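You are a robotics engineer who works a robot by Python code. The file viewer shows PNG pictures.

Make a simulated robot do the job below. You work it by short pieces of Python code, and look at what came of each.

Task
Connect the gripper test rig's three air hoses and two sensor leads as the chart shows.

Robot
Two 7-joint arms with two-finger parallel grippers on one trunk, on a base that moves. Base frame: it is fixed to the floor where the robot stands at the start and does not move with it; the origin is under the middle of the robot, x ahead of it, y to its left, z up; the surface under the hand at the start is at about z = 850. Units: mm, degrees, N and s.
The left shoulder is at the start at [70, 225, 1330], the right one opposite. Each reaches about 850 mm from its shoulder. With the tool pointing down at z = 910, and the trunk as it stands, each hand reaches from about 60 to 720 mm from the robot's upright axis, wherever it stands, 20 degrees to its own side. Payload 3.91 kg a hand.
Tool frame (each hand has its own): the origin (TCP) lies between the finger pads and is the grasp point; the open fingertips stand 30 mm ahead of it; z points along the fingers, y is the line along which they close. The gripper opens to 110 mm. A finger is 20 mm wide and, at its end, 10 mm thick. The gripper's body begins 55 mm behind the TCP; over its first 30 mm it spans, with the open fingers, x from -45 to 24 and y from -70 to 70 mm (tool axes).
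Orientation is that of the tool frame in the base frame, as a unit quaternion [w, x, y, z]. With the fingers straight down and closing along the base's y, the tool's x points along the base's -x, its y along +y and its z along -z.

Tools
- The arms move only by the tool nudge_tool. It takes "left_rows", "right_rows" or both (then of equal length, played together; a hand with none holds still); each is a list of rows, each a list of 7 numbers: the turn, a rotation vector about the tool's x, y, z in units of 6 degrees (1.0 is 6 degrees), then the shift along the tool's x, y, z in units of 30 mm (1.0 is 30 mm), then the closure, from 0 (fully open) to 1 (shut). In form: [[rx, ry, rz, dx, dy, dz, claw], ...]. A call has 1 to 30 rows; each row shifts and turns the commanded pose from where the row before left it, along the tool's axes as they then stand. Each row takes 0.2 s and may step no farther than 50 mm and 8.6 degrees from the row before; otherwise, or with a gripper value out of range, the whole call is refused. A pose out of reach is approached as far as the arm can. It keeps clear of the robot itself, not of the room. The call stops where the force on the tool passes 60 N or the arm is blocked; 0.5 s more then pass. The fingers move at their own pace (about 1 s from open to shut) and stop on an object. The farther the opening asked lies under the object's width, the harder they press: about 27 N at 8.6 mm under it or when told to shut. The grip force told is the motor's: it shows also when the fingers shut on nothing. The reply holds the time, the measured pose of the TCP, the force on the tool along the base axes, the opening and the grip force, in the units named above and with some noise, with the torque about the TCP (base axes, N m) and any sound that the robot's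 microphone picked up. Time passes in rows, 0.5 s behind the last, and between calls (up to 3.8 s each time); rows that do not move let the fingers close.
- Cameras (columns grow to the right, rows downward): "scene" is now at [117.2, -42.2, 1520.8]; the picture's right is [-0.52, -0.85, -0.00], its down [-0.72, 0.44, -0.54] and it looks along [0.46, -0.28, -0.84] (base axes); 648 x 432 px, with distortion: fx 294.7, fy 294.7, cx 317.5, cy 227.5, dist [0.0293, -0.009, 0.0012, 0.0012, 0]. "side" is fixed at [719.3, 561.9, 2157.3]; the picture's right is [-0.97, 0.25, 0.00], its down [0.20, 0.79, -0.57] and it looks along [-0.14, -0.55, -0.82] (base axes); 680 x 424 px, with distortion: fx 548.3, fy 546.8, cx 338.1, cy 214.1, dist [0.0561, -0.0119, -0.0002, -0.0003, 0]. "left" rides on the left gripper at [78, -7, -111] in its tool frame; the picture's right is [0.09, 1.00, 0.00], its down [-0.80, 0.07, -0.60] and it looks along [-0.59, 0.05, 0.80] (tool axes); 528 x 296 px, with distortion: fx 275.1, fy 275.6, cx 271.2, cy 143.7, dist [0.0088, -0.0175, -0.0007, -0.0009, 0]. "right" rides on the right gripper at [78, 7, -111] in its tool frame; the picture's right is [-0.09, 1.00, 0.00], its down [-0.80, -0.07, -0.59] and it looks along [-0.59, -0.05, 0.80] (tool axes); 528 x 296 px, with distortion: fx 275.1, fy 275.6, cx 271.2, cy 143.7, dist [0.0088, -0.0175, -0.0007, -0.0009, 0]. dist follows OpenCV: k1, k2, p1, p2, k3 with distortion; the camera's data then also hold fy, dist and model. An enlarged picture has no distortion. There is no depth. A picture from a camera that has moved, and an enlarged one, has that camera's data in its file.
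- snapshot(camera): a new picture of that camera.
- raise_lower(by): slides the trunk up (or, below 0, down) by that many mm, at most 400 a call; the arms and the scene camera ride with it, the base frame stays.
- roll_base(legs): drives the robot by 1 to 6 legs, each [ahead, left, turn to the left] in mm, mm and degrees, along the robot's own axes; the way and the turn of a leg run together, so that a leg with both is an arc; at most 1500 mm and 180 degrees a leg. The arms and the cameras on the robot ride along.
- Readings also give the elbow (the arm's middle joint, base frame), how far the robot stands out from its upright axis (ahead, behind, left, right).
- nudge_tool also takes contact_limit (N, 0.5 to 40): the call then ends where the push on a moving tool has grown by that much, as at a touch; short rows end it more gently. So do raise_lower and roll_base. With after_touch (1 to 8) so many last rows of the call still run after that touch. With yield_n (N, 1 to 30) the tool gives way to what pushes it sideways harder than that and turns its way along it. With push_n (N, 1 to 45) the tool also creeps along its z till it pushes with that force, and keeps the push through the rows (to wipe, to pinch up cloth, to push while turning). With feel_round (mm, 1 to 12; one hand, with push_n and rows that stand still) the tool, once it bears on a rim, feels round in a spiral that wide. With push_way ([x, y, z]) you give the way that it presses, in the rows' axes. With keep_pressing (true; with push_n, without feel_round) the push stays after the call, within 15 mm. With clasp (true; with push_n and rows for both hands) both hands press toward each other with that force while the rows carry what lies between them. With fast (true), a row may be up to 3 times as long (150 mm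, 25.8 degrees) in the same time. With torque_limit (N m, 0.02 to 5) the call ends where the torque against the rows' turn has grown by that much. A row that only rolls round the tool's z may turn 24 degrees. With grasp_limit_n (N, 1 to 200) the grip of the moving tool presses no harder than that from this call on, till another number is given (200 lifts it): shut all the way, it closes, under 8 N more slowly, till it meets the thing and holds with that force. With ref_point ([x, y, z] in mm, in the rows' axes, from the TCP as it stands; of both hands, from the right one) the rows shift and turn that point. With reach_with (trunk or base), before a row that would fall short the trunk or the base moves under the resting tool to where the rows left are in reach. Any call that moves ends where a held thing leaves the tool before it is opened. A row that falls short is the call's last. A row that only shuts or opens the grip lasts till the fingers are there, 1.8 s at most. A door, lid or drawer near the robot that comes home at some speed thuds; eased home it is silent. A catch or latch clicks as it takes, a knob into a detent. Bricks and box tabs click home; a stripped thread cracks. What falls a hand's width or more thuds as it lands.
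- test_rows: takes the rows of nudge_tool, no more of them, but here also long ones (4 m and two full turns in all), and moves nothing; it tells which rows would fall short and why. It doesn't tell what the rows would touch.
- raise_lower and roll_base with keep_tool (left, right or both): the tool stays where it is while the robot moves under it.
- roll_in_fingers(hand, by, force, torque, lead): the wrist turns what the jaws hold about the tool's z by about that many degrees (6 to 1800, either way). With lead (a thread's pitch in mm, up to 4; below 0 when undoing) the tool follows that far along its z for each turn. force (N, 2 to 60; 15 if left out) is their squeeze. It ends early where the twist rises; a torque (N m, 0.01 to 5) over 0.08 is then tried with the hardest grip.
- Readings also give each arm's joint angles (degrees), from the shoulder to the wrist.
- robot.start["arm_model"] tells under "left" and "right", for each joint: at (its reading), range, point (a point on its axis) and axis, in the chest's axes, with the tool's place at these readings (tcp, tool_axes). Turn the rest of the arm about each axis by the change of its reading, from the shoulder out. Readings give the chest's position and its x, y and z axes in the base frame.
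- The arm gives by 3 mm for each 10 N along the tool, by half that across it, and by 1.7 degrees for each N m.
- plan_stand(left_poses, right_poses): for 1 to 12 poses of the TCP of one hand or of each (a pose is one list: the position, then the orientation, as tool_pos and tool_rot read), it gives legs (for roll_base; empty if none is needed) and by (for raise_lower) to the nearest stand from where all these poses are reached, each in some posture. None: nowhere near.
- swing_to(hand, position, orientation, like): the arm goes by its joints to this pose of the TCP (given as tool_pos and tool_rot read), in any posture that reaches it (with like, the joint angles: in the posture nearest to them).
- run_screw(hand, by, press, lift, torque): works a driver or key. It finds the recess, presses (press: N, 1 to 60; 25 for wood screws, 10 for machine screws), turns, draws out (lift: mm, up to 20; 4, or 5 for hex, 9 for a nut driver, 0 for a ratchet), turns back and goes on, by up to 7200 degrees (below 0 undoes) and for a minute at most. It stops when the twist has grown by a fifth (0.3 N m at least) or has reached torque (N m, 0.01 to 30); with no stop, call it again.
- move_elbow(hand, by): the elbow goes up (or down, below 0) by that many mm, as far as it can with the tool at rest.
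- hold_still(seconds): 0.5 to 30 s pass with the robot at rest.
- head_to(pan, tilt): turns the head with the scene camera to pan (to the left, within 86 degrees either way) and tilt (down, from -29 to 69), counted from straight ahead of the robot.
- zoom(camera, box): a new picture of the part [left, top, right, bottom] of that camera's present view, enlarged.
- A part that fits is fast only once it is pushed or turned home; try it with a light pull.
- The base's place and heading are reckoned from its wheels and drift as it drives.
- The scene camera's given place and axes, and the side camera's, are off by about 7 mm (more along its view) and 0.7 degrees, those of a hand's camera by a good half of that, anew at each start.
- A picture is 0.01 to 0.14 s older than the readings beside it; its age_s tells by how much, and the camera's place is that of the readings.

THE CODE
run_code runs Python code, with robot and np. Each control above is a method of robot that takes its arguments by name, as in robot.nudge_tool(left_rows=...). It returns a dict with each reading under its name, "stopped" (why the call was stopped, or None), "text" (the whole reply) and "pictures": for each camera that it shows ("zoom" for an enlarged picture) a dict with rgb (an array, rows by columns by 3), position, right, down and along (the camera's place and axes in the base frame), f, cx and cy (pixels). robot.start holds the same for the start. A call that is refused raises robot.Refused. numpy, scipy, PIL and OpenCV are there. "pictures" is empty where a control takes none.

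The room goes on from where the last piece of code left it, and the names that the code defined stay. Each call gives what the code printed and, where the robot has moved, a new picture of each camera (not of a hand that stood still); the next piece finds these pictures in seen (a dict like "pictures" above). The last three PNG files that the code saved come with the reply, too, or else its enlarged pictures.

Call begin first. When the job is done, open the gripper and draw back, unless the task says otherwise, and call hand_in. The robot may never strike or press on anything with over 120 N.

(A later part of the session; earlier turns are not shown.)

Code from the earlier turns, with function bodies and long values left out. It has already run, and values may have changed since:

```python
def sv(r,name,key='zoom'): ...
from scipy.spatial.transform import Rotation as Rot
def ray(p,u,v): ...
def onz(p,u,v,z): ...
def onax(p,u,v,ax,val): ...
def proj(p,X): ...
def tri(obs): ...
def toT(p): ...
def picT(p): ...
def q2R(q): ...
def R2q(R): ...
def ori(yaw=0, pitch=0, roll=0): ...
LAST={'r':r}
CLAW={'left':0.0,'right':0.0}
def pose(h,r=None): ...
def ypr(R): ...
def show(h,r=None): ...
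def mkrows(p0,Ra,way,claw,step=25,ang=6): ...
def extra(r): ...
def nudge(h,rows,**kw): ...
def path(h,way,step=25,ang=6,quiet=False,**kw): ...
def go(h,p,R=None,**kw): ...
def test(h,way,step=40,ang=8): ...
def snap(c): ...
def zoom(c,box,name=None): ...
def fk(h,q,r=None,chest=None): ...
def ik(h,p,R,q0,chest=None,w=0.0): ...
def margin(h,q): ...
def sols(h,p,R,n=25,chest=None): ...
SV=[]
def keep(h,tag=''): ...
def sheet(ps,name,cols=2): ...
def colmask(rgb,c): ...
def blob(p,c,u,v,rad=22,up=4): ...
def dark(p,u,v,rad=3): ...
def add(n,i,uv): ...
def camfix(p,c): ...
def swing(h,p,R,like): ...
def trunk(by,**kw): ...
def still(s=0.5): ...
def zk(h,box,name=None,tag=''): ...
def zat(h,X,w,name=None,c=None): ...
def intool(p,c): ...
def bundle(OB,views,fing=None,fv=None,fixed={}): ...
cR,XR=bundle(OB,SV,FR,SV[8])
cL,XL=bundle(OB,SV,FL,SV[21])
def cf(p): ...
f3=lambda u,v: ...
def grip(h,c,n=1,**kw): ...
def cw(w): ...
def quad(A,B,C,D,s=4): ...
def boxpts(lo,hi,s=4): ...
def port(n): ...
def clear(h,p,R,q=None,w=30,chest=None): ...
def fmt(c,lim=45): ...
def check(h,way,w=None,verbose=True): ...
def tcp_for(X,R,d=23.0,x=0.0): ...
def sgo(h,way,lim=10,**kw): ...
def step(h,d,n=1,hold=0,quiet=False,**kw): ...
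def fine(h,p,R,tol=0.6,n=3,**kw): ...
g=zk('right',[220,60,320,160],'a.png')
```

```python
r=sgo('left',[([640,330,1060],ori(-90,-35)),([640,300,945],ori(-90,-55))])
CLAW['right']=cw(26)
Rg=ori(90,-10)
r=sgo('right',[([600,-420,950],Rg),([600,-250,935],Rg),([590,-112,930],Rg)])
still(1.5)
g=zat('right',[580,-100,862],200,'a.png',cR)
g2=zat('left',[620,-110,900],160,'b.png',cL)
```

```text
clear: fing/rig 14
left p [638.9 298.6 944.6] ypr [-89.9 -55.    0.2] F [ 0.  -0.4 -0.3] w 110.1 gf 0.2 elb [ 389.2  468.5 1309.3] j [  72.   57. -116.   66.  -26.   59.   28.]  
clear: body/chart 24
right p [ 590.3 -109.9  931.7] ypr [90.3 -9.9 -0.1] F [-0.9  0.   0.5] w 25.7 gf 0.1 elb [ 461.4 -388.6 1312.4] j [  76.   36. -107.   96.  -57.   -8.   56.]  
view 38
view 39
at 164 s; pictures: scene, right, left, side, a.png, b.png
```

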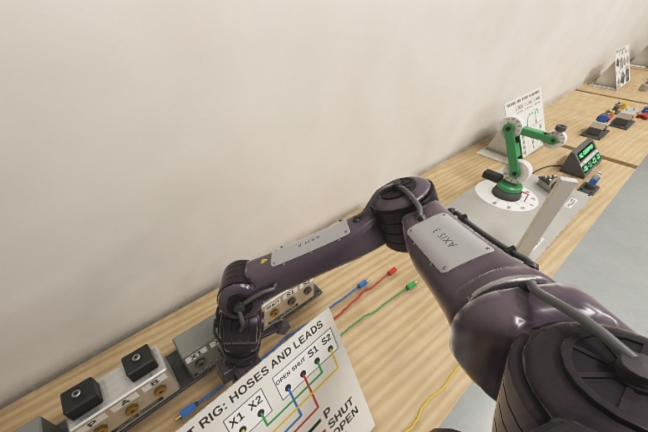

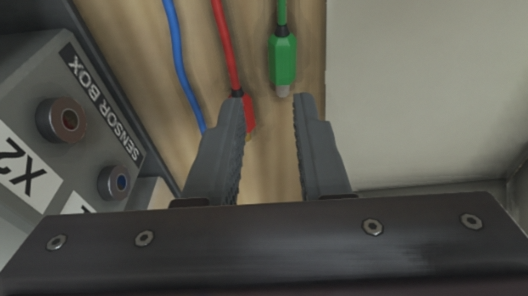

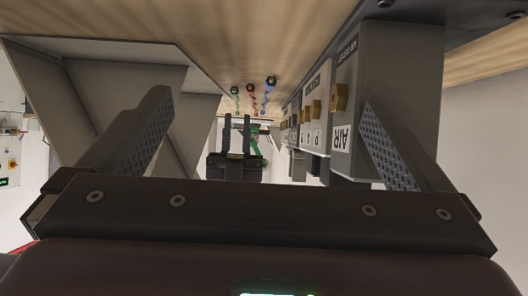

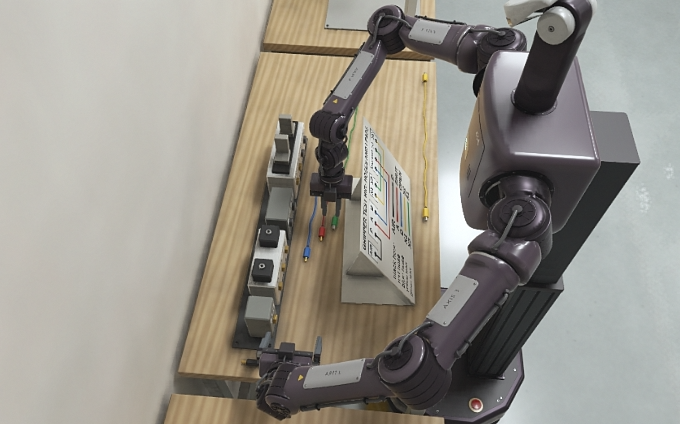

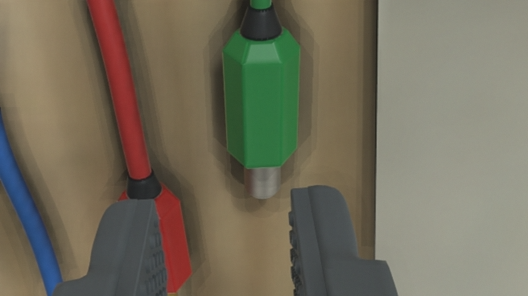

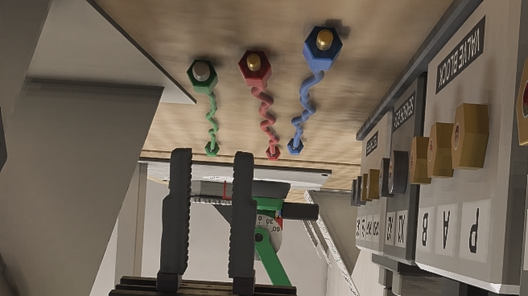

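```python
def plugpose(view,front,rear,z=865.5):
    g=cf(SV[view]);F=onz(g,*front,z);B=onz(g,*rear,z);d=F-B
    yaw=np.degrees(np.arctan2(d[1],d[0]));print('front',F,'rear',B,'len %.1f yaw %.1f'%(np.linalg.norm(d),yaw));return F,yaw
def pick(h,F,yaw,back=15.5,lean=-10,roll=0,w=26,zc=858.0,close=True):
    R=ori(yaw,lean,roll);u=np.array([np.cos(np.radians(yaw)),np.sin(np.radians(yaw)),0])
    X=np.array([F[0],F[1],zc])-back*u
    p=tcp_for(X,R,20.5);CLAW[h]=cw(w)
    sgo(h,[(p+[0,0,22],R)],step=10,lim=4);fine(h,p+[0,0,22],R,n=2,tol=0.8)
    r=step(h,(0,0,-16),6,2);still(1)
    r=step(h,(0,0,-10),14,contact_limit=3);still(1);show(h)
    p1,R1=pose(h);print('target',p,'err',p1-p)
    if close:
        step(h,(0,0,0.7),1,1,quiet=True);grip(h,1.0,7)
    return R
F,yaw=plugpose(38,(262,166),(262,63))
R=pick('right',F,yaw,close=False)
g=zk('right',[220,60,320,160],'a.png')
```

```text
front [580.8 -97.3 865.5] rear [ 579.6 -124.   865.5] len 26.7 yaw 87.4
clear: link5/chart 19, wrist/chart 22
right p [ 579.3 -117.8  898.7] ypr [ 87.3 -10.    0.1] F [ 0.2  1.5 -0.8] w 25.7 gf 0.1 elb [ 458.1 -391.  1293.1] j [  72.   37. -108.   94.  -53.  -11.   56.]  
right p [ 580.  -116.6  899.6] ypr [ 87.3 -10.    0.1] F [0.2 0.3 0.9] w 25.7 gf 0.1 elb [ 457.4 -390.3 1293.7] j [  72.   37. -108.   94.  -53.  -11.   56.]  
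d [  0   0 -16] moved [ -0.4  -1.3 -15.4] at [ 579.7 -117.9  884.2] F [-0.4 -0.   0. ] T [-0.01, -0.0, 0.0] w 25.7 
  >> stopped in row 7 (right hand): the force on the tool changed by as much as was asked; the commanded pose now lies on the row's line, as far along as the tool got
d [  0   0 -10] moved [ 1.1  0.7 -2.8] at [ 580.8 -117.3  881.4] F [ 0.6 -0.4 -0.1] T [-0.06, 0.01, 0.03] w 25.7 stopped in row 7 (right hand): the force on the tool changed by as much as was asked; the commanded pose now lies on the row's line, as far along as the tool got
right p [ 579.1 -117.9  882.1] ypr [ 87.3 -10.    0.1] F [-0.1 -0.6  1.1] w 25.7 gf 0.2 elb [ 456.9 -385.9 1284.8] j [  70.   36. -109.   92.  -51.  -11.   54.]  
target [ 580.  -116.4  878.2] err [-0.9 -1.6  3.9]
at 177 s; pictures: scene, right, side, a.png
```

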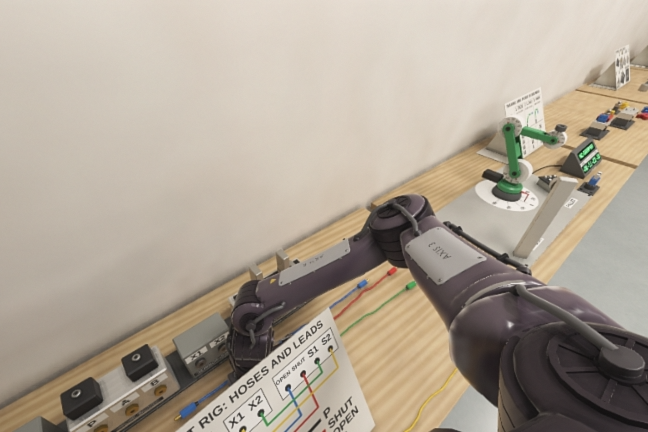

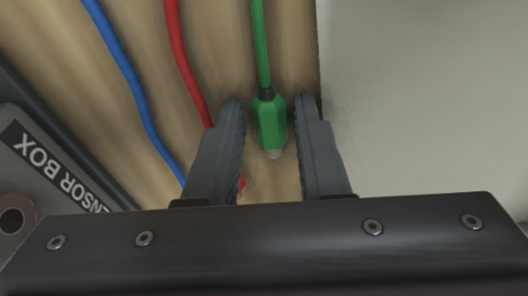

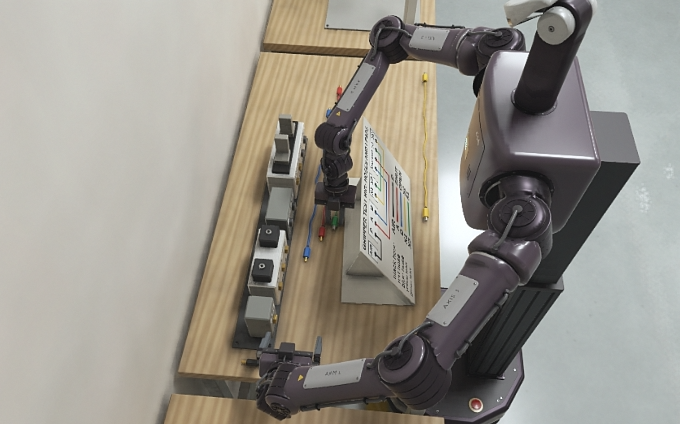

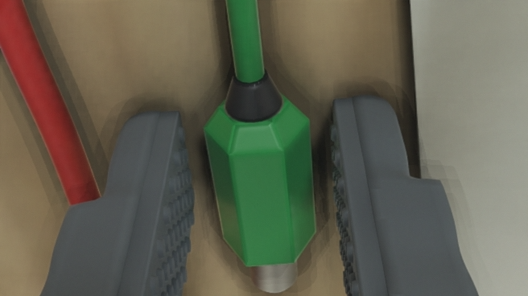

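```python
grip('right',1.0,7);still(1)
pg,Rgr=pose('right')
g=zk('right',[220,60,320,160],'a.png');ig=len(SV)-1
print(pg)
Ri=ori(0.45,-10)
r=sgo('right',[([595,-118,925],ori(87,-10)),([625,-120,932],ori(60,-10)),([640,-117,932],ori(30,-10)),([640,-117,933],Ri)],step=8,ang=4)
fine('right',[640,-117,933],Ri)
g=zk('right',[200,60,340,200],'b.png');print(len(SV)-1)
g2=zat('left',[670,-117,909],88,'c.png',cL)
```

```text
right p [ 579.5 -117.8  882.5] ypr [ 87.3 -10.   -0.1] F [-0.9 -0.2 -0.4] w 16.4 gf 26.9 elb [ 458.  -382.4 1285.8] j [  70.   36. -109.   91.  -51.  -11.   54.]  
[ 579.5 -117.8  882.4]
clear: cam/chart 22, link5/chart 26, wrist/chart 27, fing/rig 28
right p [ 640.6 -116.8  931.6] ypr [  0.6 -10.1   0. ] F [-0.   0.6 -0.2] w 16.4 gf 27.3 elb [ 460.2 -366.8 1268.9] j [ 66.  32. -91.  89. -68. -28. 141.]  
right p [ 640.9 -118.1  932. ] ypr [  0.6 -10.1  -0.3] F [ 0.2  0.1 -0.5] w 16.4 gf 27.2 elb [ 462.  -369.5 1269. ] j [ 66.  32. -91.  89. -68. -28. 140.]  
42
view 43
at 194 s; pictures: scene, right, side, a.png, b.png, c.png
```

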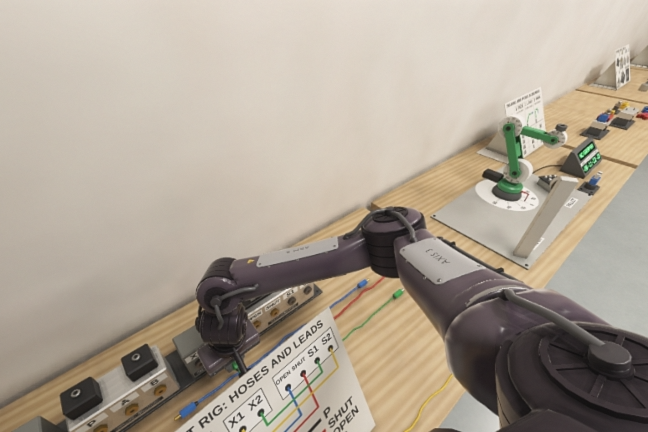

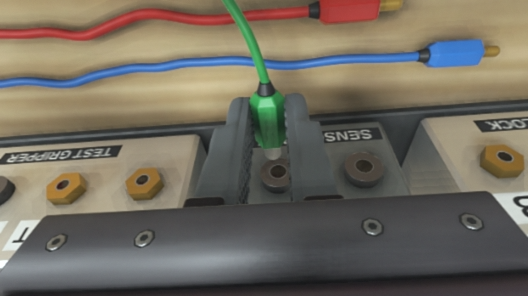

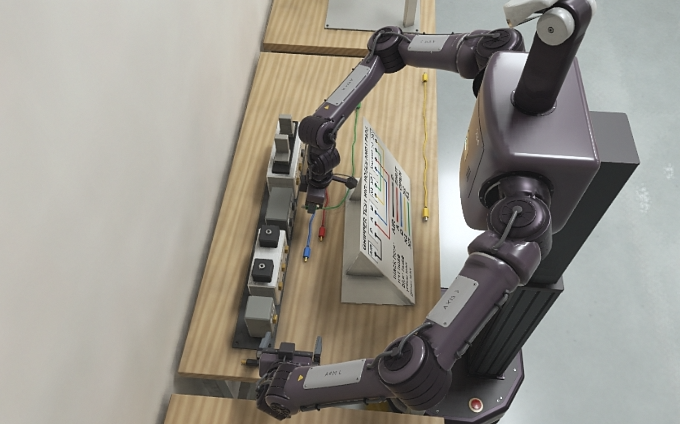

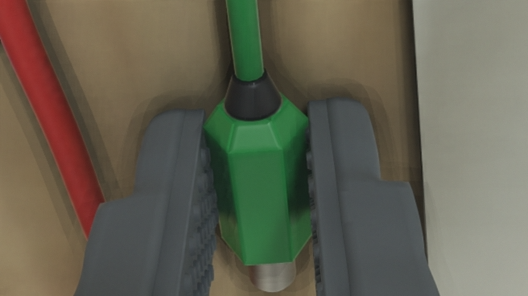

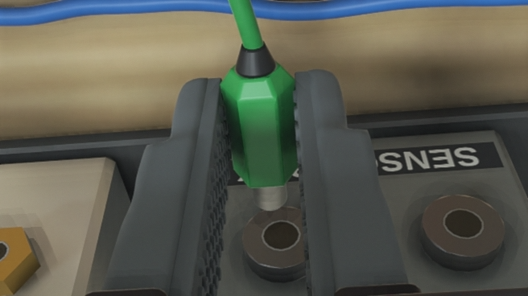

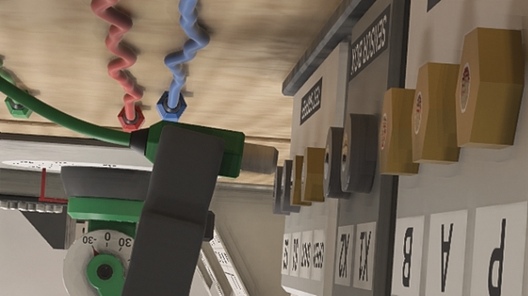

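```python
gs=cf(SV[43]);gr=cf(SV[42]);p,R=pose('right')
for n,uv in[('tip',(276,161)),('front',(243,155)),('rear',(160,143)),('boot',(132,139))]: print(n,onax(gs,*uv,1,p[1]))
print('X2',tri([(gs,328,163),(gr,280,236)]),'X1',tri([(gs,346,160),(gr,463,224)]))
print(onz(gr,280,236,909.3),onax(gr,280,236,0,691.2),onz(gr,463,224,909.3))
print('pin end',onz(gr,270,211,913),p)
print([proj(gs,port(n)) for n in('P','A','B','X1','X2')])
print(tri([(cf(SV[20]),0,0),(gr,0,0)])[0][:0], 'OPEN',onax(cf(SV[20]),464,60,0,692))
```

```text
tip [ 673.9 -118.1  911.9]
front [ 662.7 -118.1  910.7]
rear [ 634.6 -118.1  908.7]
boot [ 625.2 -118.1  908. ]
X2 (array([ 690.8, -116.8,  910.7]), array([0.8, 0.8])) X1 (array([689.7, -62.6, 911.9]), array([1.7, 1.7]))
[ 691.3 -116.8  909.3] [ 691.2 -116.8  909.4] [690.3 -62.  909.3]
pin end [ 675.  -118.9  913. ] [ 640.9 -118.1  932. ]
[array([474.9,  80.6]), array([425.7, 106.2]), array([389.4, 125.1]), array([347.3, 146.9]), array([328.2, 156.8])]
[] OPEN [ 692.  -206.9  909.2]
at 194 s; pictures: none, as the robot has not moved
```

```python
tipT=R.T@(np.array([674.3,-118.8,911.9])-p);print(tipT)
def aim(h,tip,R,tipT,**kw):
    P=np.array(tip,float)-R@tipT
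    go(h,P,R,step=3,ang=1,quiet=True);fine(h,P,R,**kw);p,R1=pose(h);print('tip at',p+R1@tipT)
Ri=ori(0.45,-7)
aim('right',[686.5,-116.9,909.8],Ri,tipT)
g=zk('right',[225,100,325,200],'a.png');print(len(SV)-1)
g2=zat('left',[675,-117,909],88,'b.png',cL)
```

```text
[-29.4  -1.2  25.6]
right p [ 655.  -116.9  932.6] ypr [ 0.4 -6.9  0.1] F [ 0.2 -0.8  0.2] w 16.4 gf 27.0 elb [ 468.8 -354.5 1269.7] j [ 67.  29. -90.  82. -71. -24. 139.]  
tip at [ 687.3 -117.9  910.7]
44
view 45
at 203 s; pictures: scene, right, side, a.png, b.png
```

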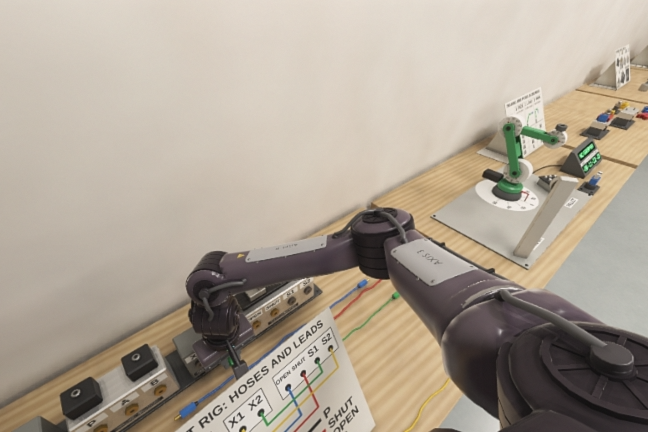

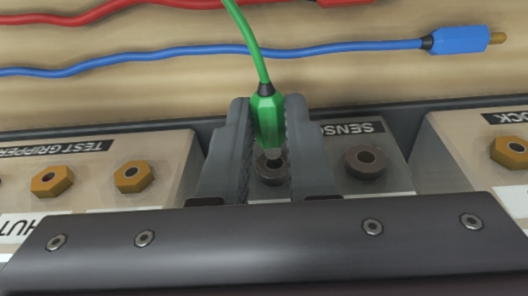

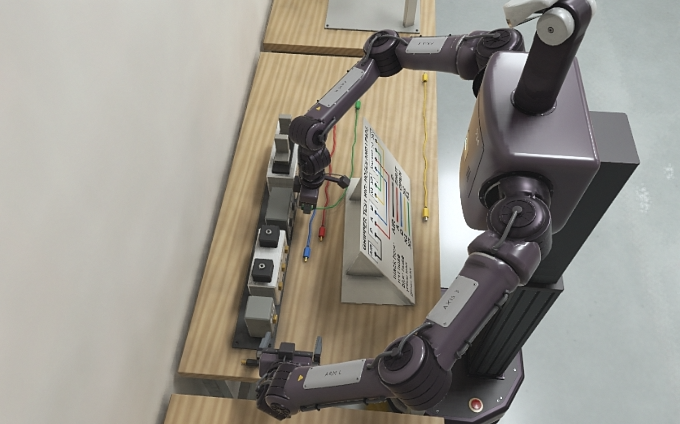

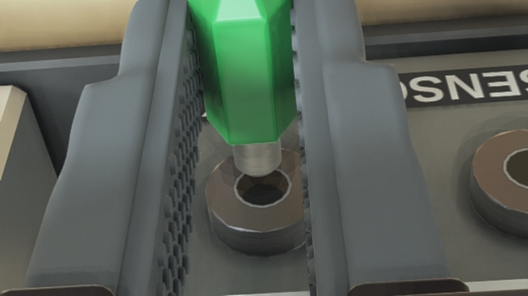

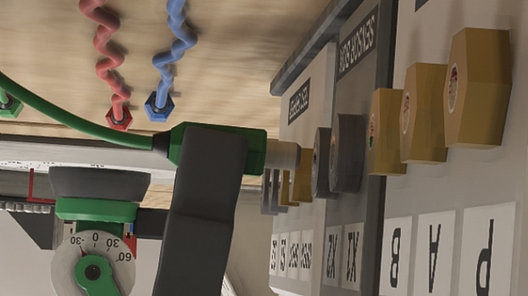

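```python
step('right',(0,0.7,1.3),2,1);still(2);show('right')
def tipnow(h): p,R=pose(h);return p+R@tipT
print(tipnow('right'))
g2=zat('left',[675,-117,909],88,'a.png',cL)
r=step('right',(16,0.13,0),24,contact_limit=6);still(1);show('right');print(tipnow('right'))
g=zk('right',[225,100,325,200],'b.png')
g2=zat('left',[675,-117,909],88,'c.png',cL)
```

```text
d [0.  0.7 1.3] moved [0. 0. 0.] at [ 655.  -116.9  932.6] F [ 0.1  0.  -1.3] T [0.0, 0.0, 0.0] w 16.4 
right p [ 655.  -116.9  932.6] ypr [ 0.4 -6.9  0.1] F [-0.4 -0.7 -0.6] w 16.4 gf 26.7 elb [ 468.8 -354.5 1269.7] j [ 67.  29. -90.  82. -71. -24. 139.]  
[ 687.3 -117.9  910.7]
view 46
  >> stopped in row 18 (right hand): the force on the tool changed by as much as was asked; the commanded pose now lies on the row's line, as far along as the tool got
d [16.   0.1  0. ] moved [9.8 1.7 0.1] at [ 664.8 -115.2  932.7] F [ 0.2 -0.8  2.1] T [-0.0, -0.05, 0.0] w 16.4 stopped in row 18 (right hand): the force on the tool changed by as much as was asked; the commanded pose now lies on the row's line, as far along as the tool got
right p [ 664.7 -115.2  932.7] ypr [ 0.4 -7.1  0.2] F [ 1.6 -0.4  2.6] w 16.4 gf 27.0 elb [ 469.6 -350.1 1269.1] j [ 67.  28. -90.  80. -70. -23. 138.]  
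[ 697.1 -116.2  910.9]
view 48
at 210 s; pictures: scene, right, side, a.png, b.png, c.png
```

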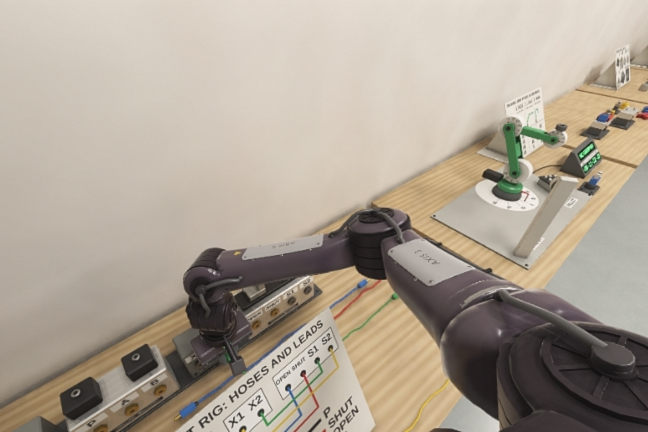

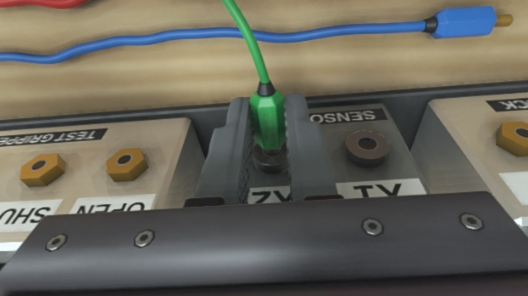

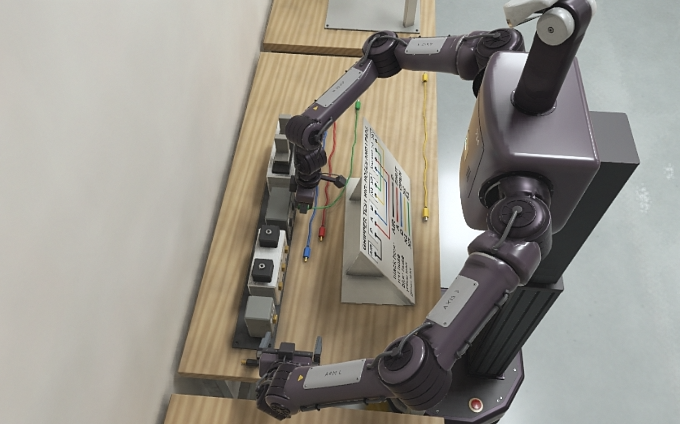

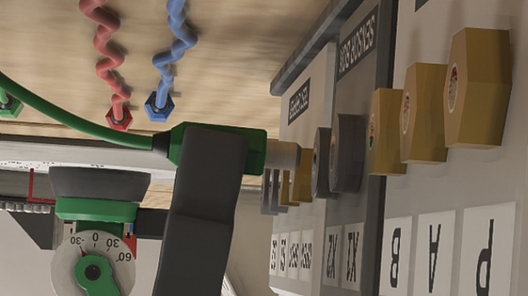

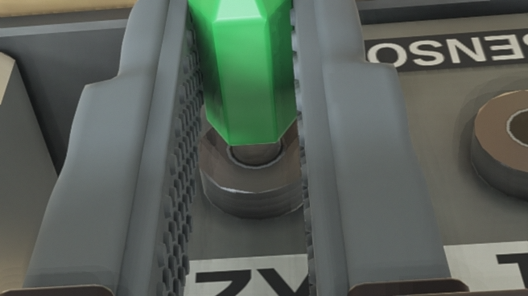

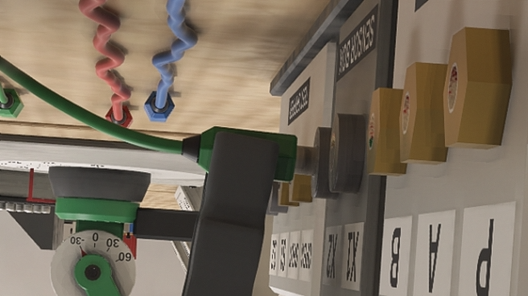

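```python
r=step('right',(12,0.1,0),24,contact_limit=20);still(1);show('right');print(tipnow('right'))
g=zk('right',[225,100,325,200],'b.png')
g2=zat('left',[675,-117,909],88,'c.png',cL)
```

```text
>> heard: snap
d [12.   0.1  0. ] moved [ 6.1 -1.1  1.1] at [ 670.8 -116.3  933.8] F [-10.3  -1.    8. ] T [-0.0, 0.06, 0.03] w 16.4 
right p [ 671.1 -116.3  933.8] ypr [ 0.3 -6.3 -0.2] F [-9.9 -0.1  6.9] w 16.4 gf 27.0 elb [ 475.  -343.  1266.7] j [ 68.  27. -90.  77. -71. -22. 136.]  
[ 703.1 -117.3  911.5]
view 50
at 217 s; pictures: scene, right, side, b.png, c.png
```

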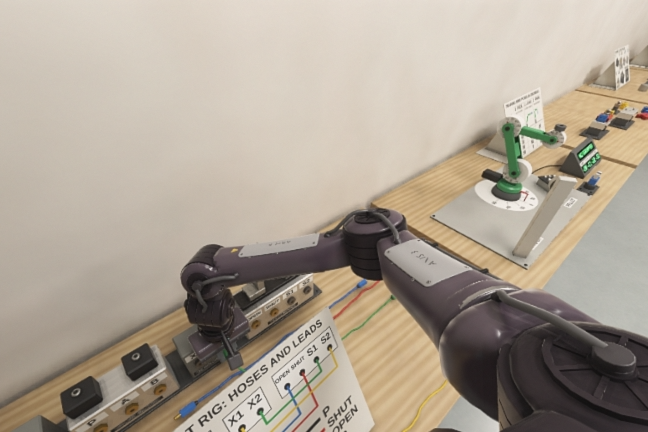

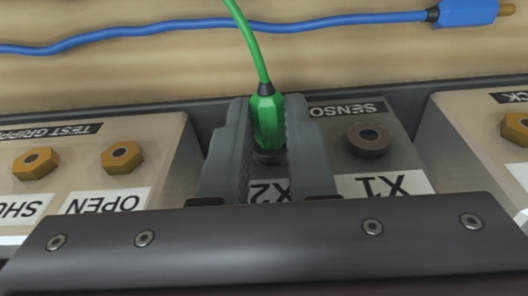

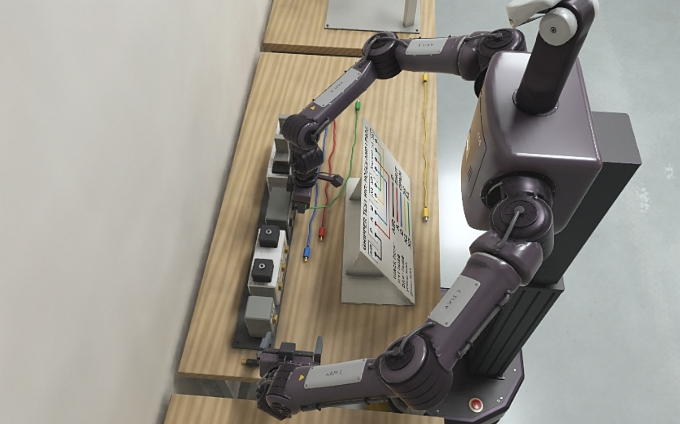

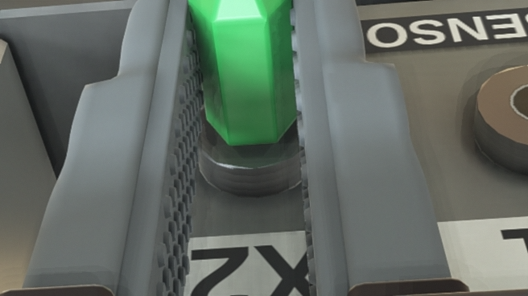

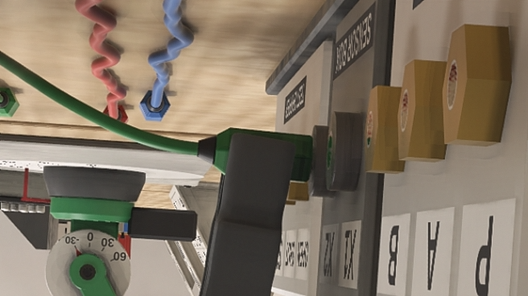

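```python
r=step('right',(-4,0,1.5),4,3);still(1);show('right')
r=step('right',(-4,0,0),10,contact_limit=4);still(1);show('right');print(tipnow('right'))
g2=zat('left',[675,-117,909],88,'c.png',cL)
```

```text
d [-4.   0.   1.5] moved [-0.   0.1 -0.1] at [ 671.  -116.2  933.7] F [-3.4 -0.9  4.1] T [0.01, 0.01, 0.04] w 16.4 
right p [ 671.  -116.2  933.7] ypr [ 0.2 -6.5 -0.1] F [-3.1  0.5  3.1] w 16.4 gf 27.0 elb [ 474.1 -346.5 1269.4] j [ 67.  27. -89.  78. -71. -22. 136.]  
  >> stopped in row 8 (right hand): the force on the tool changed by as much as was asked; the commanded pose now lies on the row's line, as far along as the tool got
d [-4  0  0] moved [-0.1 -0.  -0.1] at [ 670.9 -116.3  933.6] F [ 1.4  1.4 -0.6] T [-0.01, -0.01, 0.05] w 16.4 stopped in row 8 (right hand): the force on the tool changed by as much as was asked; the commanded pose now lies on the row's line, as far along as the tool got
right p [ 670.9 -116.3  933.6] ypr [ 0.2 -6.7 -0.1] F [ 0.6  2.1 -1.4] w 16.4 gf 26.9 elb [ 474.7 -347.1 1269.5] j [ 67.  28. -89.  78. -70. -22. 136.]  
[ 703.1 -117.3  911.6]
view 51
at 222 s; pictures: scene, side, c.png
```

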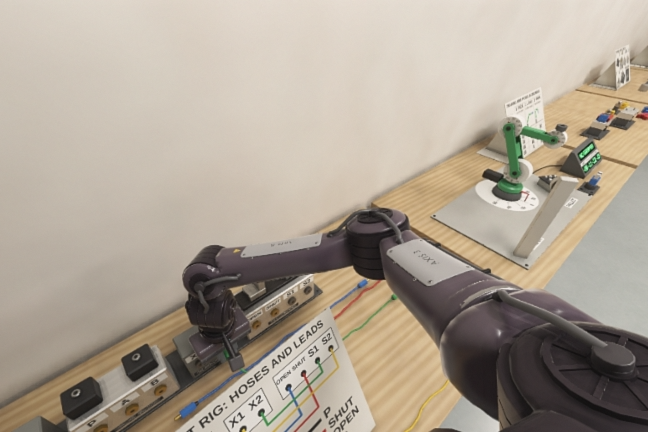

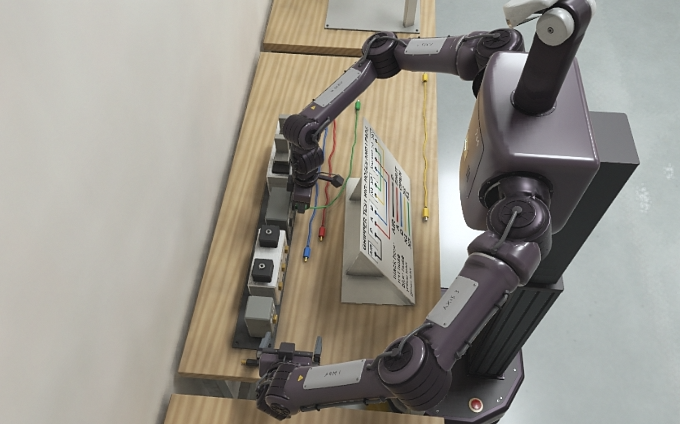

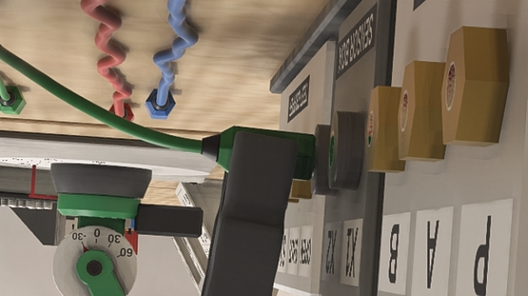

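```python
r=step('right',(-3,0,0),6,4);still(1);show('right')
r=step('right',(2.5,0,0),4,3)
grip('right',cw(30),5)
r=sgo('right',[([668,-116,962],Ri),([650,-112,960],Ri)],step=6)
still(1)
g=zk('right',[200,0,400,150],'b.png')
g2=zat('left',[675,-117,909],88,'c.png',cL)
```

```text
d [-3  0  0] moved [-0.3  0.1 -0.2] at [ 670.7 -116.1  933.4] F [6.7 1.1 0.3] T [0.03, -0.14, 0.05] w 16.4 
right p [ 670.7 -116.1  933.4] ypr [-0.1 -7.3 -0.2] F [7.1 0.7 0.9] w 16.4 gf 26.7 elb [ 471.4 -351.2 1267.9] j [ 67.  28. -89.  79. -70. -23. 137.]  
d [2.5 0.  0. ] moved [ 0.1 -0.2  0.2] at [ 670.8 -116.3  933.6] F [ 3.8  2.4 -1.1] T [0.01, -0.07, 0.05] w 16.4 
right p [ 670.8 -116.8  933.9] ypr [ 0.2 -6.7 -0.2] F [ 0.4 -0.2  0.2] w 29.6 gf 0.0 elb [ 474.5 -345.8 1270.3] j [ 67.  28. -89.  78. -70. -23. 136.]  
clear: fing/rig 9, cam/chart 21
right p [ 648.7 -111.3  960.1] ypr [ 0.2 -7.2  0.1] F [ 1.1  0.9 -0.3] w 29.6 gf 0.0 elb [ 467.4 -357.  1273.6] j [ 68.  30. -88.  87. -75. -24. 143.]  
view 53
at 233 s; pictures: scene, right, side, b.png, c.png
```

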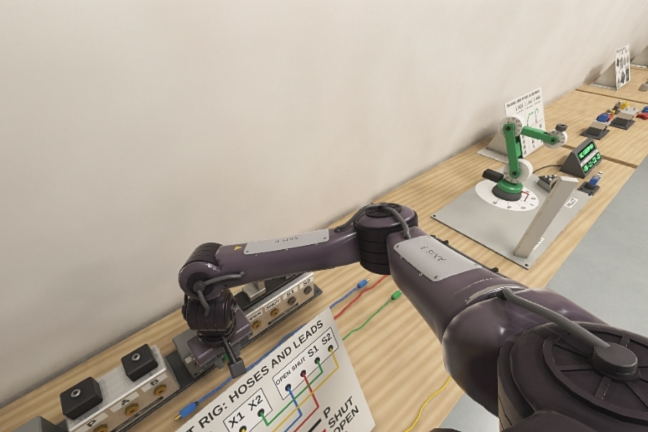

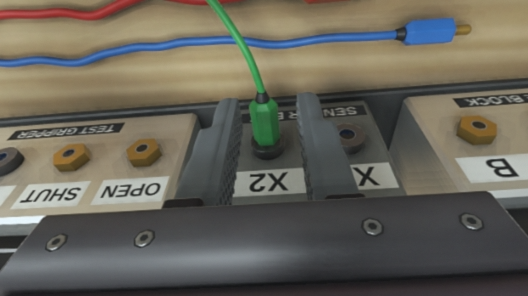

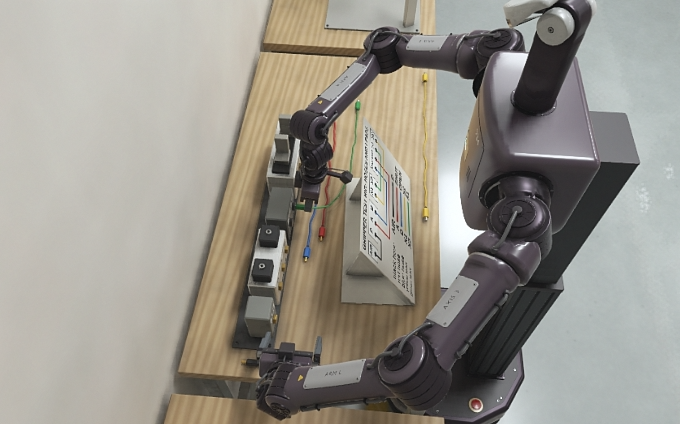

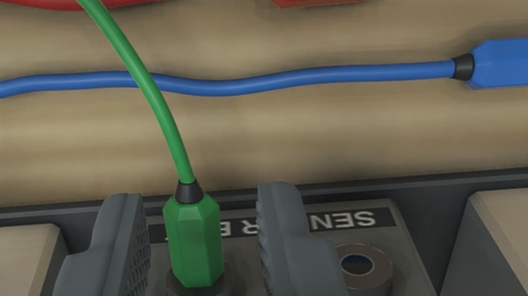

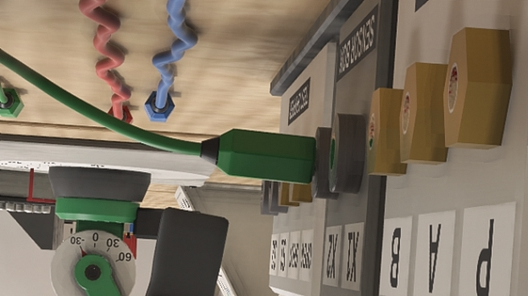

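```python
CLAW['right']=cw(26)
r=sgo('right',[([650,-60,958],ori(0,-7)),([645,-55,935],ori(10,-7)),([635,-55,930],ori(50,-10)),([612,-60,925],ori(90,-10))],step=10,ang=5)
still(2)
g=zat('right',[612,-66,862],200,'a.png',cR)
```

```text
clear: cam/chart 21, fing/rig 25, body/rig 26
right p [611.1 -60.  926. ] ypr [90.3 -9.9 -0.2] F [-1.1  0.3  0.2] w 25.6 gf 0.0 elb [ 486.9 -343.9 1297.9] j [  75.   26. -105.   87.  -59.   -7.   58.]  
view 54
at 240 s; pictures: scene, right, side, a.png
```

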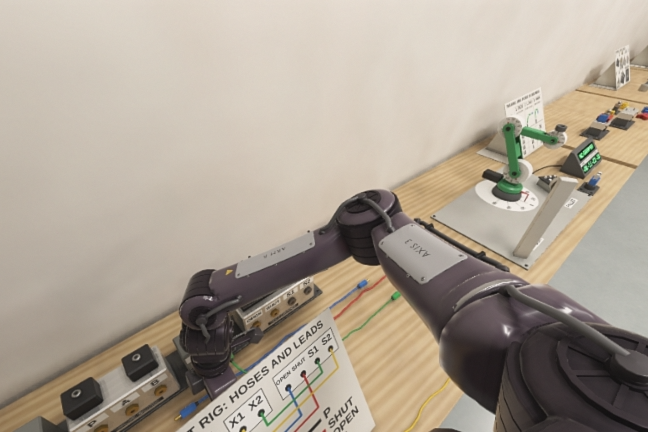

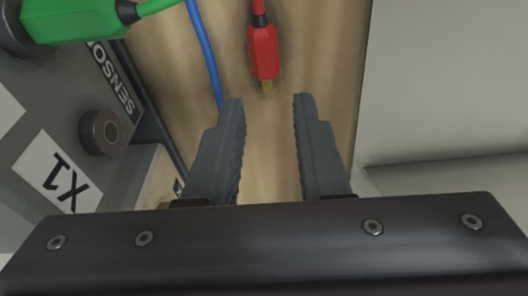

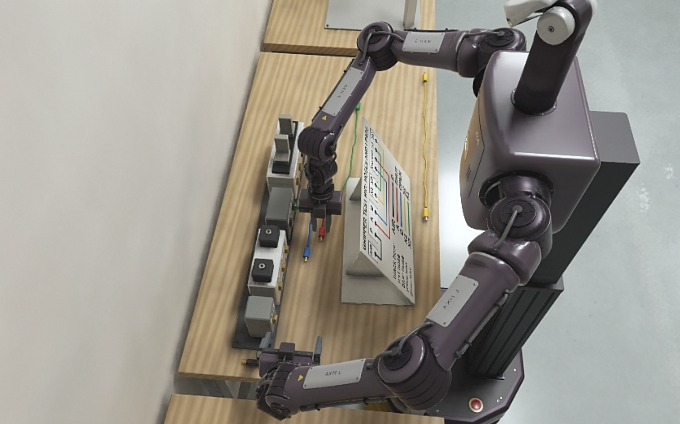

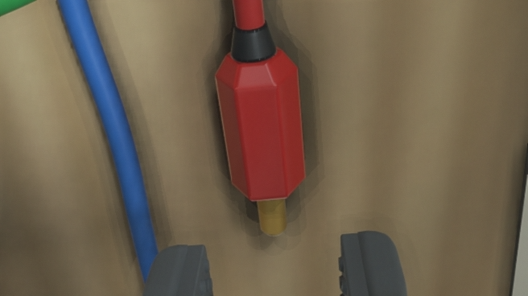

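```python
def pick(h,F,yaw,back=15.5,lean=-12,roll=0,w=26,zc=858.0,close=True):
    R=ori(yaw,lean,roll);u=np.array([np.cos(np.radians(yaw)),np.sin(np.radians(yaw)),0])
    X=np.array([F[0],F[1],zc])-back*u
    p=tcp_for(X,R,24.0);CLAW[h]=cw(w)
    sgo(h,[(p+[0,0,19],R)],step=10,lim=3);fine(h,p+[0,0,19],R,n=2,tol=1.2)
    p1,_=pose(h);r=step(h,p+[0,0,4]-p1,6,2,contact_limit=6);still(1)
    if not r['stopped']: r=step(h,(0,0,-9),14,contact_limit=3);still(1)
    show(h)
    p1,R1=pose(h);print('target',p,'err',p1-p)
    if close and abs(p1[2]-p[2])<2.5:
        step(h,(0,0,0.5),1,1,quiet=True);grip(h,1.0,7);still(1)
    return R
F,yaw=plugpose(54,(270,199),(256,88))
R=pick('right',F,yaw)
assert 13<LAST['r']['right_grip_width']<19
g=zk('right',[220,60,320,160],'a.png')
Ri=ori(0.45,-9)
r=sgo('right',[([612,-62,920],ori(90,-12)),([615,30,930],ori(80,-12)),([630,70,933],ori(40,-10)),([638,82.6,933],Ri)],step=10,ang=4)
still(2);show('right')
g=zk('right',[200,60,340,200],'b.png');print(len(SV)-1)
g2=zat('left',[670,82,909],110,'c.png',cL)
```

```text
front [612.1 -55.2 865.5] rear [612.6 -81.9 865.5] len 26.7 yaw 91.1
clear: body/rig 30
right p [613.1 -77.4 900.6] ypr [ 91.2 -12.2   0.3] F [ 0.3  0.4 -0.1] w 25.6 gf 0.0 elb [ 480.  -352.3 1286.5] j [  72.   29. -106.   85.  -54.   -6.   52.]  
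right p [612.1 -77.1 900.6] ypr [ 91.  -12.3  -0.2] F [0.1 0.7 0.2] w 25.6 gf 0.0 elb [ 475.7 -354.2 1284.8] j [  72.   29. -106.   85.  -54.   -6.   52.]  
d [  0.4   1.3 -15.1] moved [  1.2   3.5 -14.7] at [613.3 -73.6 885.9] F [-0.5  0.2  0.2] T [-0.0, 0.03, 0.01] w 25.6 
  >> stopped in row 9 (right hand): the force on the tool changed by as much as was asked; the commanded pose now lies on the row's line, as far along as the tool got
d [ 0  0 -9] moved [ 0.6 -0.1 -4.7] at [614.  -73.7 881.3] F [ 0.4  0.  -0.2] T [0.03, -0.02, 0.0] w 25.6 stopped in row 9 (right hand): the force on the tool changed by as much as was asked; the commanded pose now lies on the row's line, as far along as the tool got
right p [614.  -74.4 881.1] ypr [ 91.  -12.3  -0.2] F [-0.8 -0.1 -0.4] w 25.6 gf 0.0 elb [ 475.5 -345.4 1277.1] j [  70.   27. -106.   81.  -52.   -6.   50.]  
target [612.5 -75.7 881.5] err [ 1.5  1.4 -0.4]
right p [614.3 -74.4 881.5] ypr [ 91.  -12.3  -0.2] F [ 0.2  0.5 -0.3] w 16.7 gf 26.6 elb [ 475.5 -345.4 1277.1] j [  70.   27. -106.   81.  -52.   -6.   50.]  
clear: cam/chart 23, body/rig 29
right p [636.5  83.  934. ] ypr [ 0.5 -9.1  0.3] F [-0.2 -0.2  0. ] w 16.8 gf 27.3 elb [ 488.2 -183.3 1242.1] j [ 63.  -4. -85.  59. -75. -35. 146.]  
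right p [637.   83.  933.1] ypr [ 0.5 -9.1  0.3] F [-0.3 -1.   0.3] w 16.7 gf 26.9 elb [ 483.4 -184.2 1238.8] j [ 63.  -4. -85.  59. -75. -35. 146.]  
56
view 57
at 268 s; pictures: scene, right, side, a.png, b.png, c.png
```

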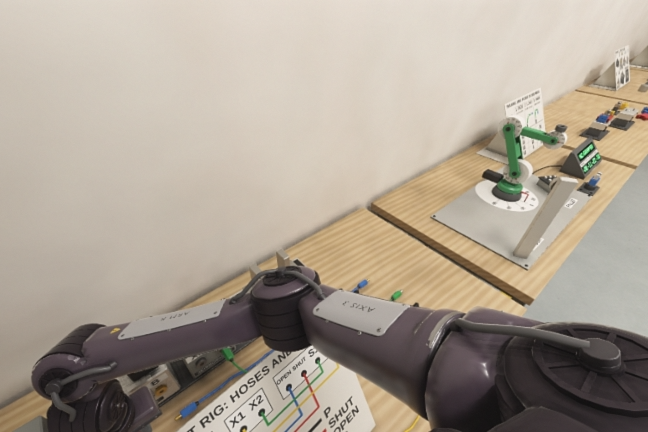

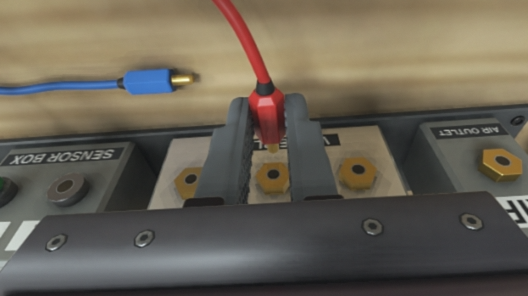

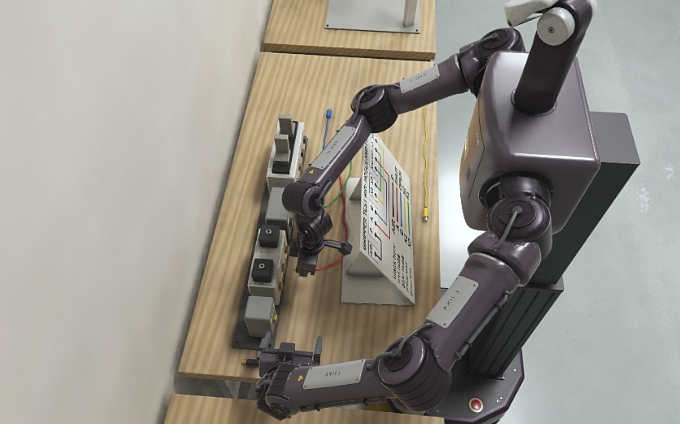

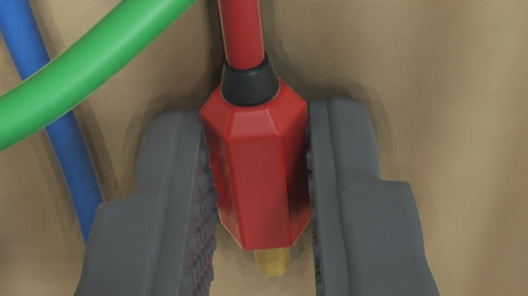

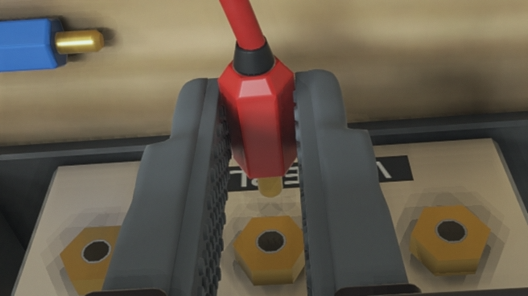

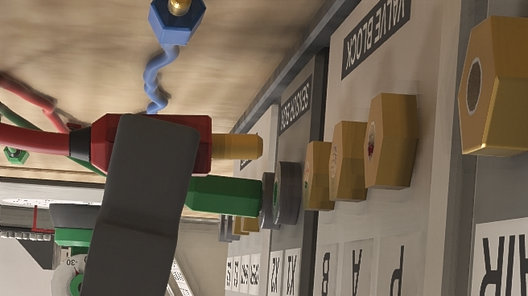

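```python
def meas(h,vs,vo,tip,rear,hole_s,hole_o,pin_o,name):
    gs=cf(SV[vs]);go_=cf(SV[vo]);p,R=pose(h);P=port(name)
    T=onax(gs,*tip,1,p[1]);B=onax(gs,*rear,1,p[1]);Hs=onax(gs,*hole_s,1,P[1]);Ho=onax(go_,*hole_o,0,P[0])
    print('side: tip',T,'rear',B,'hole',Hs,'tilt up %.1f'%np.degrees(np.arctan2(T[2]-B[2],T[0]-B[0])))
    Tc=T+(P-Hs);To=onz(go_,*pin_o,Tc[2]+2);print('own: hole',Ho,'pin end',To)
    Tc[1]=To[1]+(P[1]-Ho[1]);print('tip',Tc,'port',P)
    return R.T@(Tc-p)
tipT=meas('right',57,56,(263,147),(92,142),(336,161),(270.5,241),(270,197),'A');print(tipT)
r=robot.move_elbow(hand='right',by=40);LAST['r']=r;extra(r);still(1.5);show('right')
```

```text
side: tip [669.   83.  908.2] rear [623.3  83.  910.4] hole [689.   82.6 910.4] tilt up -2.7
own: hole [689.6  81.4 908.5] pin end [669.   82.6 909.1]
tip [669.7  83.8 907.1] port [689.6  82.6 909.3]
[-28.1   0.7  30.9]
right p [636.9  82.9 933.1] ypr [ 0.5 -9.1  0.2] F [ 0.1  0.4 -0.6] w 16.7 gf 27.1 elb [ 498.5 -178.2 1280.8] j [  72.   -5. -101.   61.  -70.  -20.  155.]
at 270 s; pictures: scene, side
```

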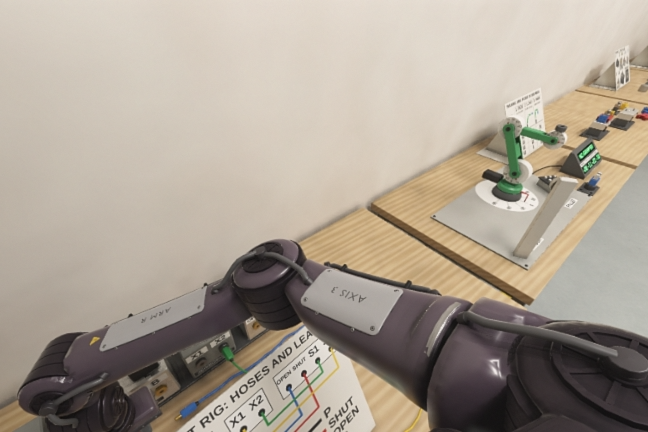

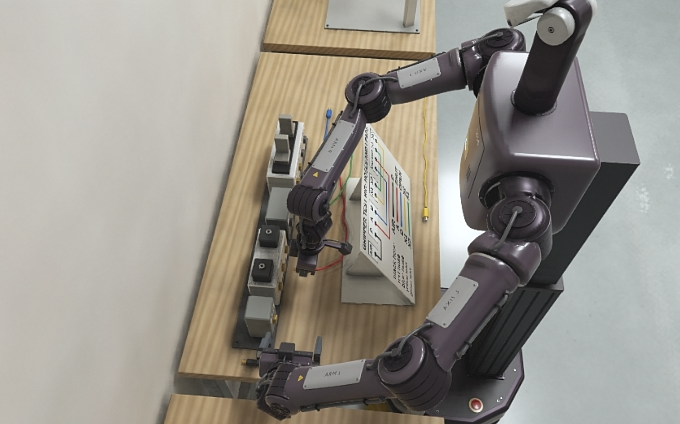

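```python
Ri=ori(0.45,-11.7)
aim('right',port('A')-[4.5,0,0],Ri,tipT)
g=zk('right',[225,100,325,200],'a.png');print(len(SV)-1)
g2=zat('left',[675,82,909],88,'b.png',cL)
```

```text
right p [651.6  80.7 934. ] ypr [  0.3 -11.6  -0.1] F [0.1 0.  0.6] w 16.7 gf 27.0 elb [ 500.8 -179.7 1286.5] j [  72.   -5. -102.   60.  -67.  -21.  154.]  
tip at [685.4  81.7 909.4]
58
view 59
at 279 s; pictures: scene, right, side, a.png, b.png
```

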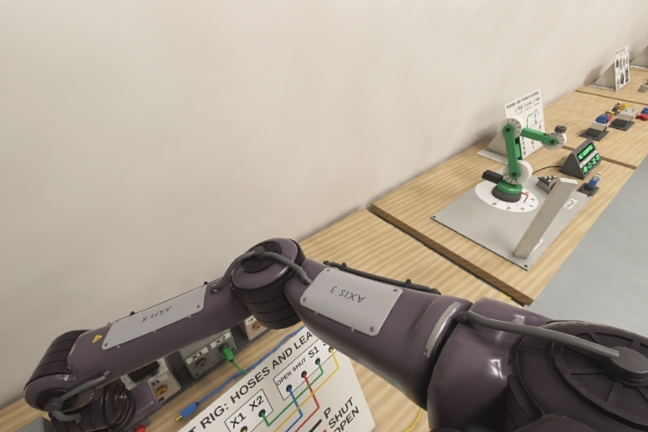

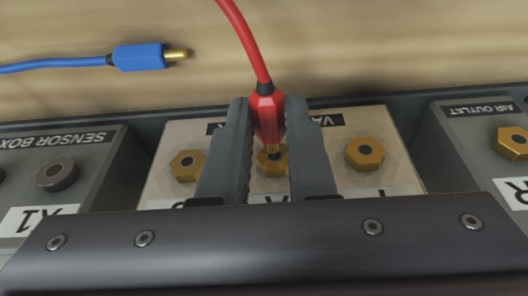

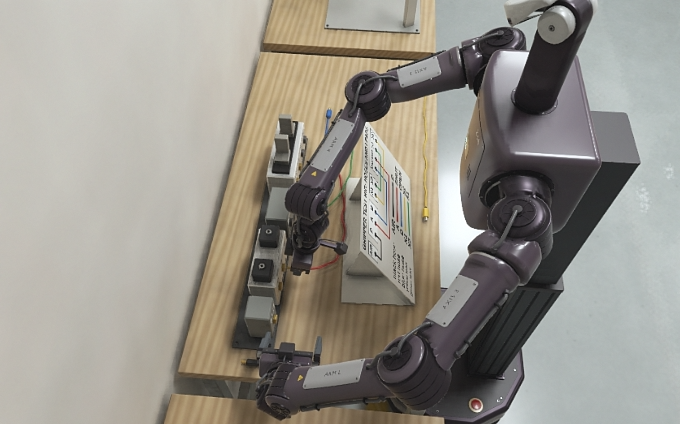

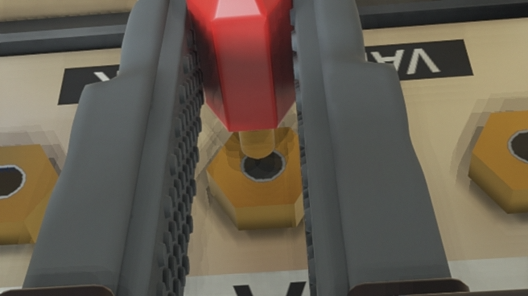

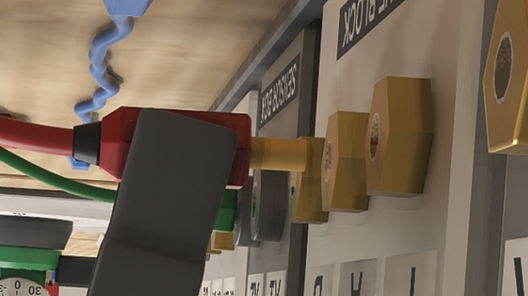

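```python
def insert(h,name,corr=(0,0),lim2=24,depth=13):
    P=port(name);p,R=pose(h)
    rows=mkrows(p,R,[(p+[1.5,corr[0],corr[1]],None),(p+[17,corr[0]+0.12,corr[1]],None)],CLAW[h],step=0.65)
    r=nudge(h,rows,contact_limit=6);still(1);show(h)
    d=tipnow(h)-P;print('tip-port',d)
    if d[0]<3: print('NOT ENTERED');return False
    r=step(h,(depth-d[0]+7,0.1,0),26,contact_limit=lim2);sn='snap' in r['text'] or 'click' in r['text'];still(1);show(h);print('tip-port',tipnow(h)-P,'snap',sn)
    return sn
ok=insert('right','A',(0.8,0.8))
g=zk('right',[225,100,325,200],'a.png')
g2=zat('left',[675,82,909],88,'b.png',cL)
```

```text
>> stopped in row 14 (right hand): the force on the tool changed by as much as was asked; the commanded pose now lies on the row's line, as far along as the tool got
right p [658.1  81.  934.5] ypr [  0.4 -11.8  -0. ] F [0.1 0.7 2. ] w 16.7 gf 26.8 elb [ 498.3 -178.8 1285.3] j [  72.   -6. -102.   58.  -66.  -20.  153.]  
tip-port [ 2.3 -0.6  0.7]
NOT ENTERED
view 61
at 284 s; pictures: scene, right, side, a.png, b.png
```

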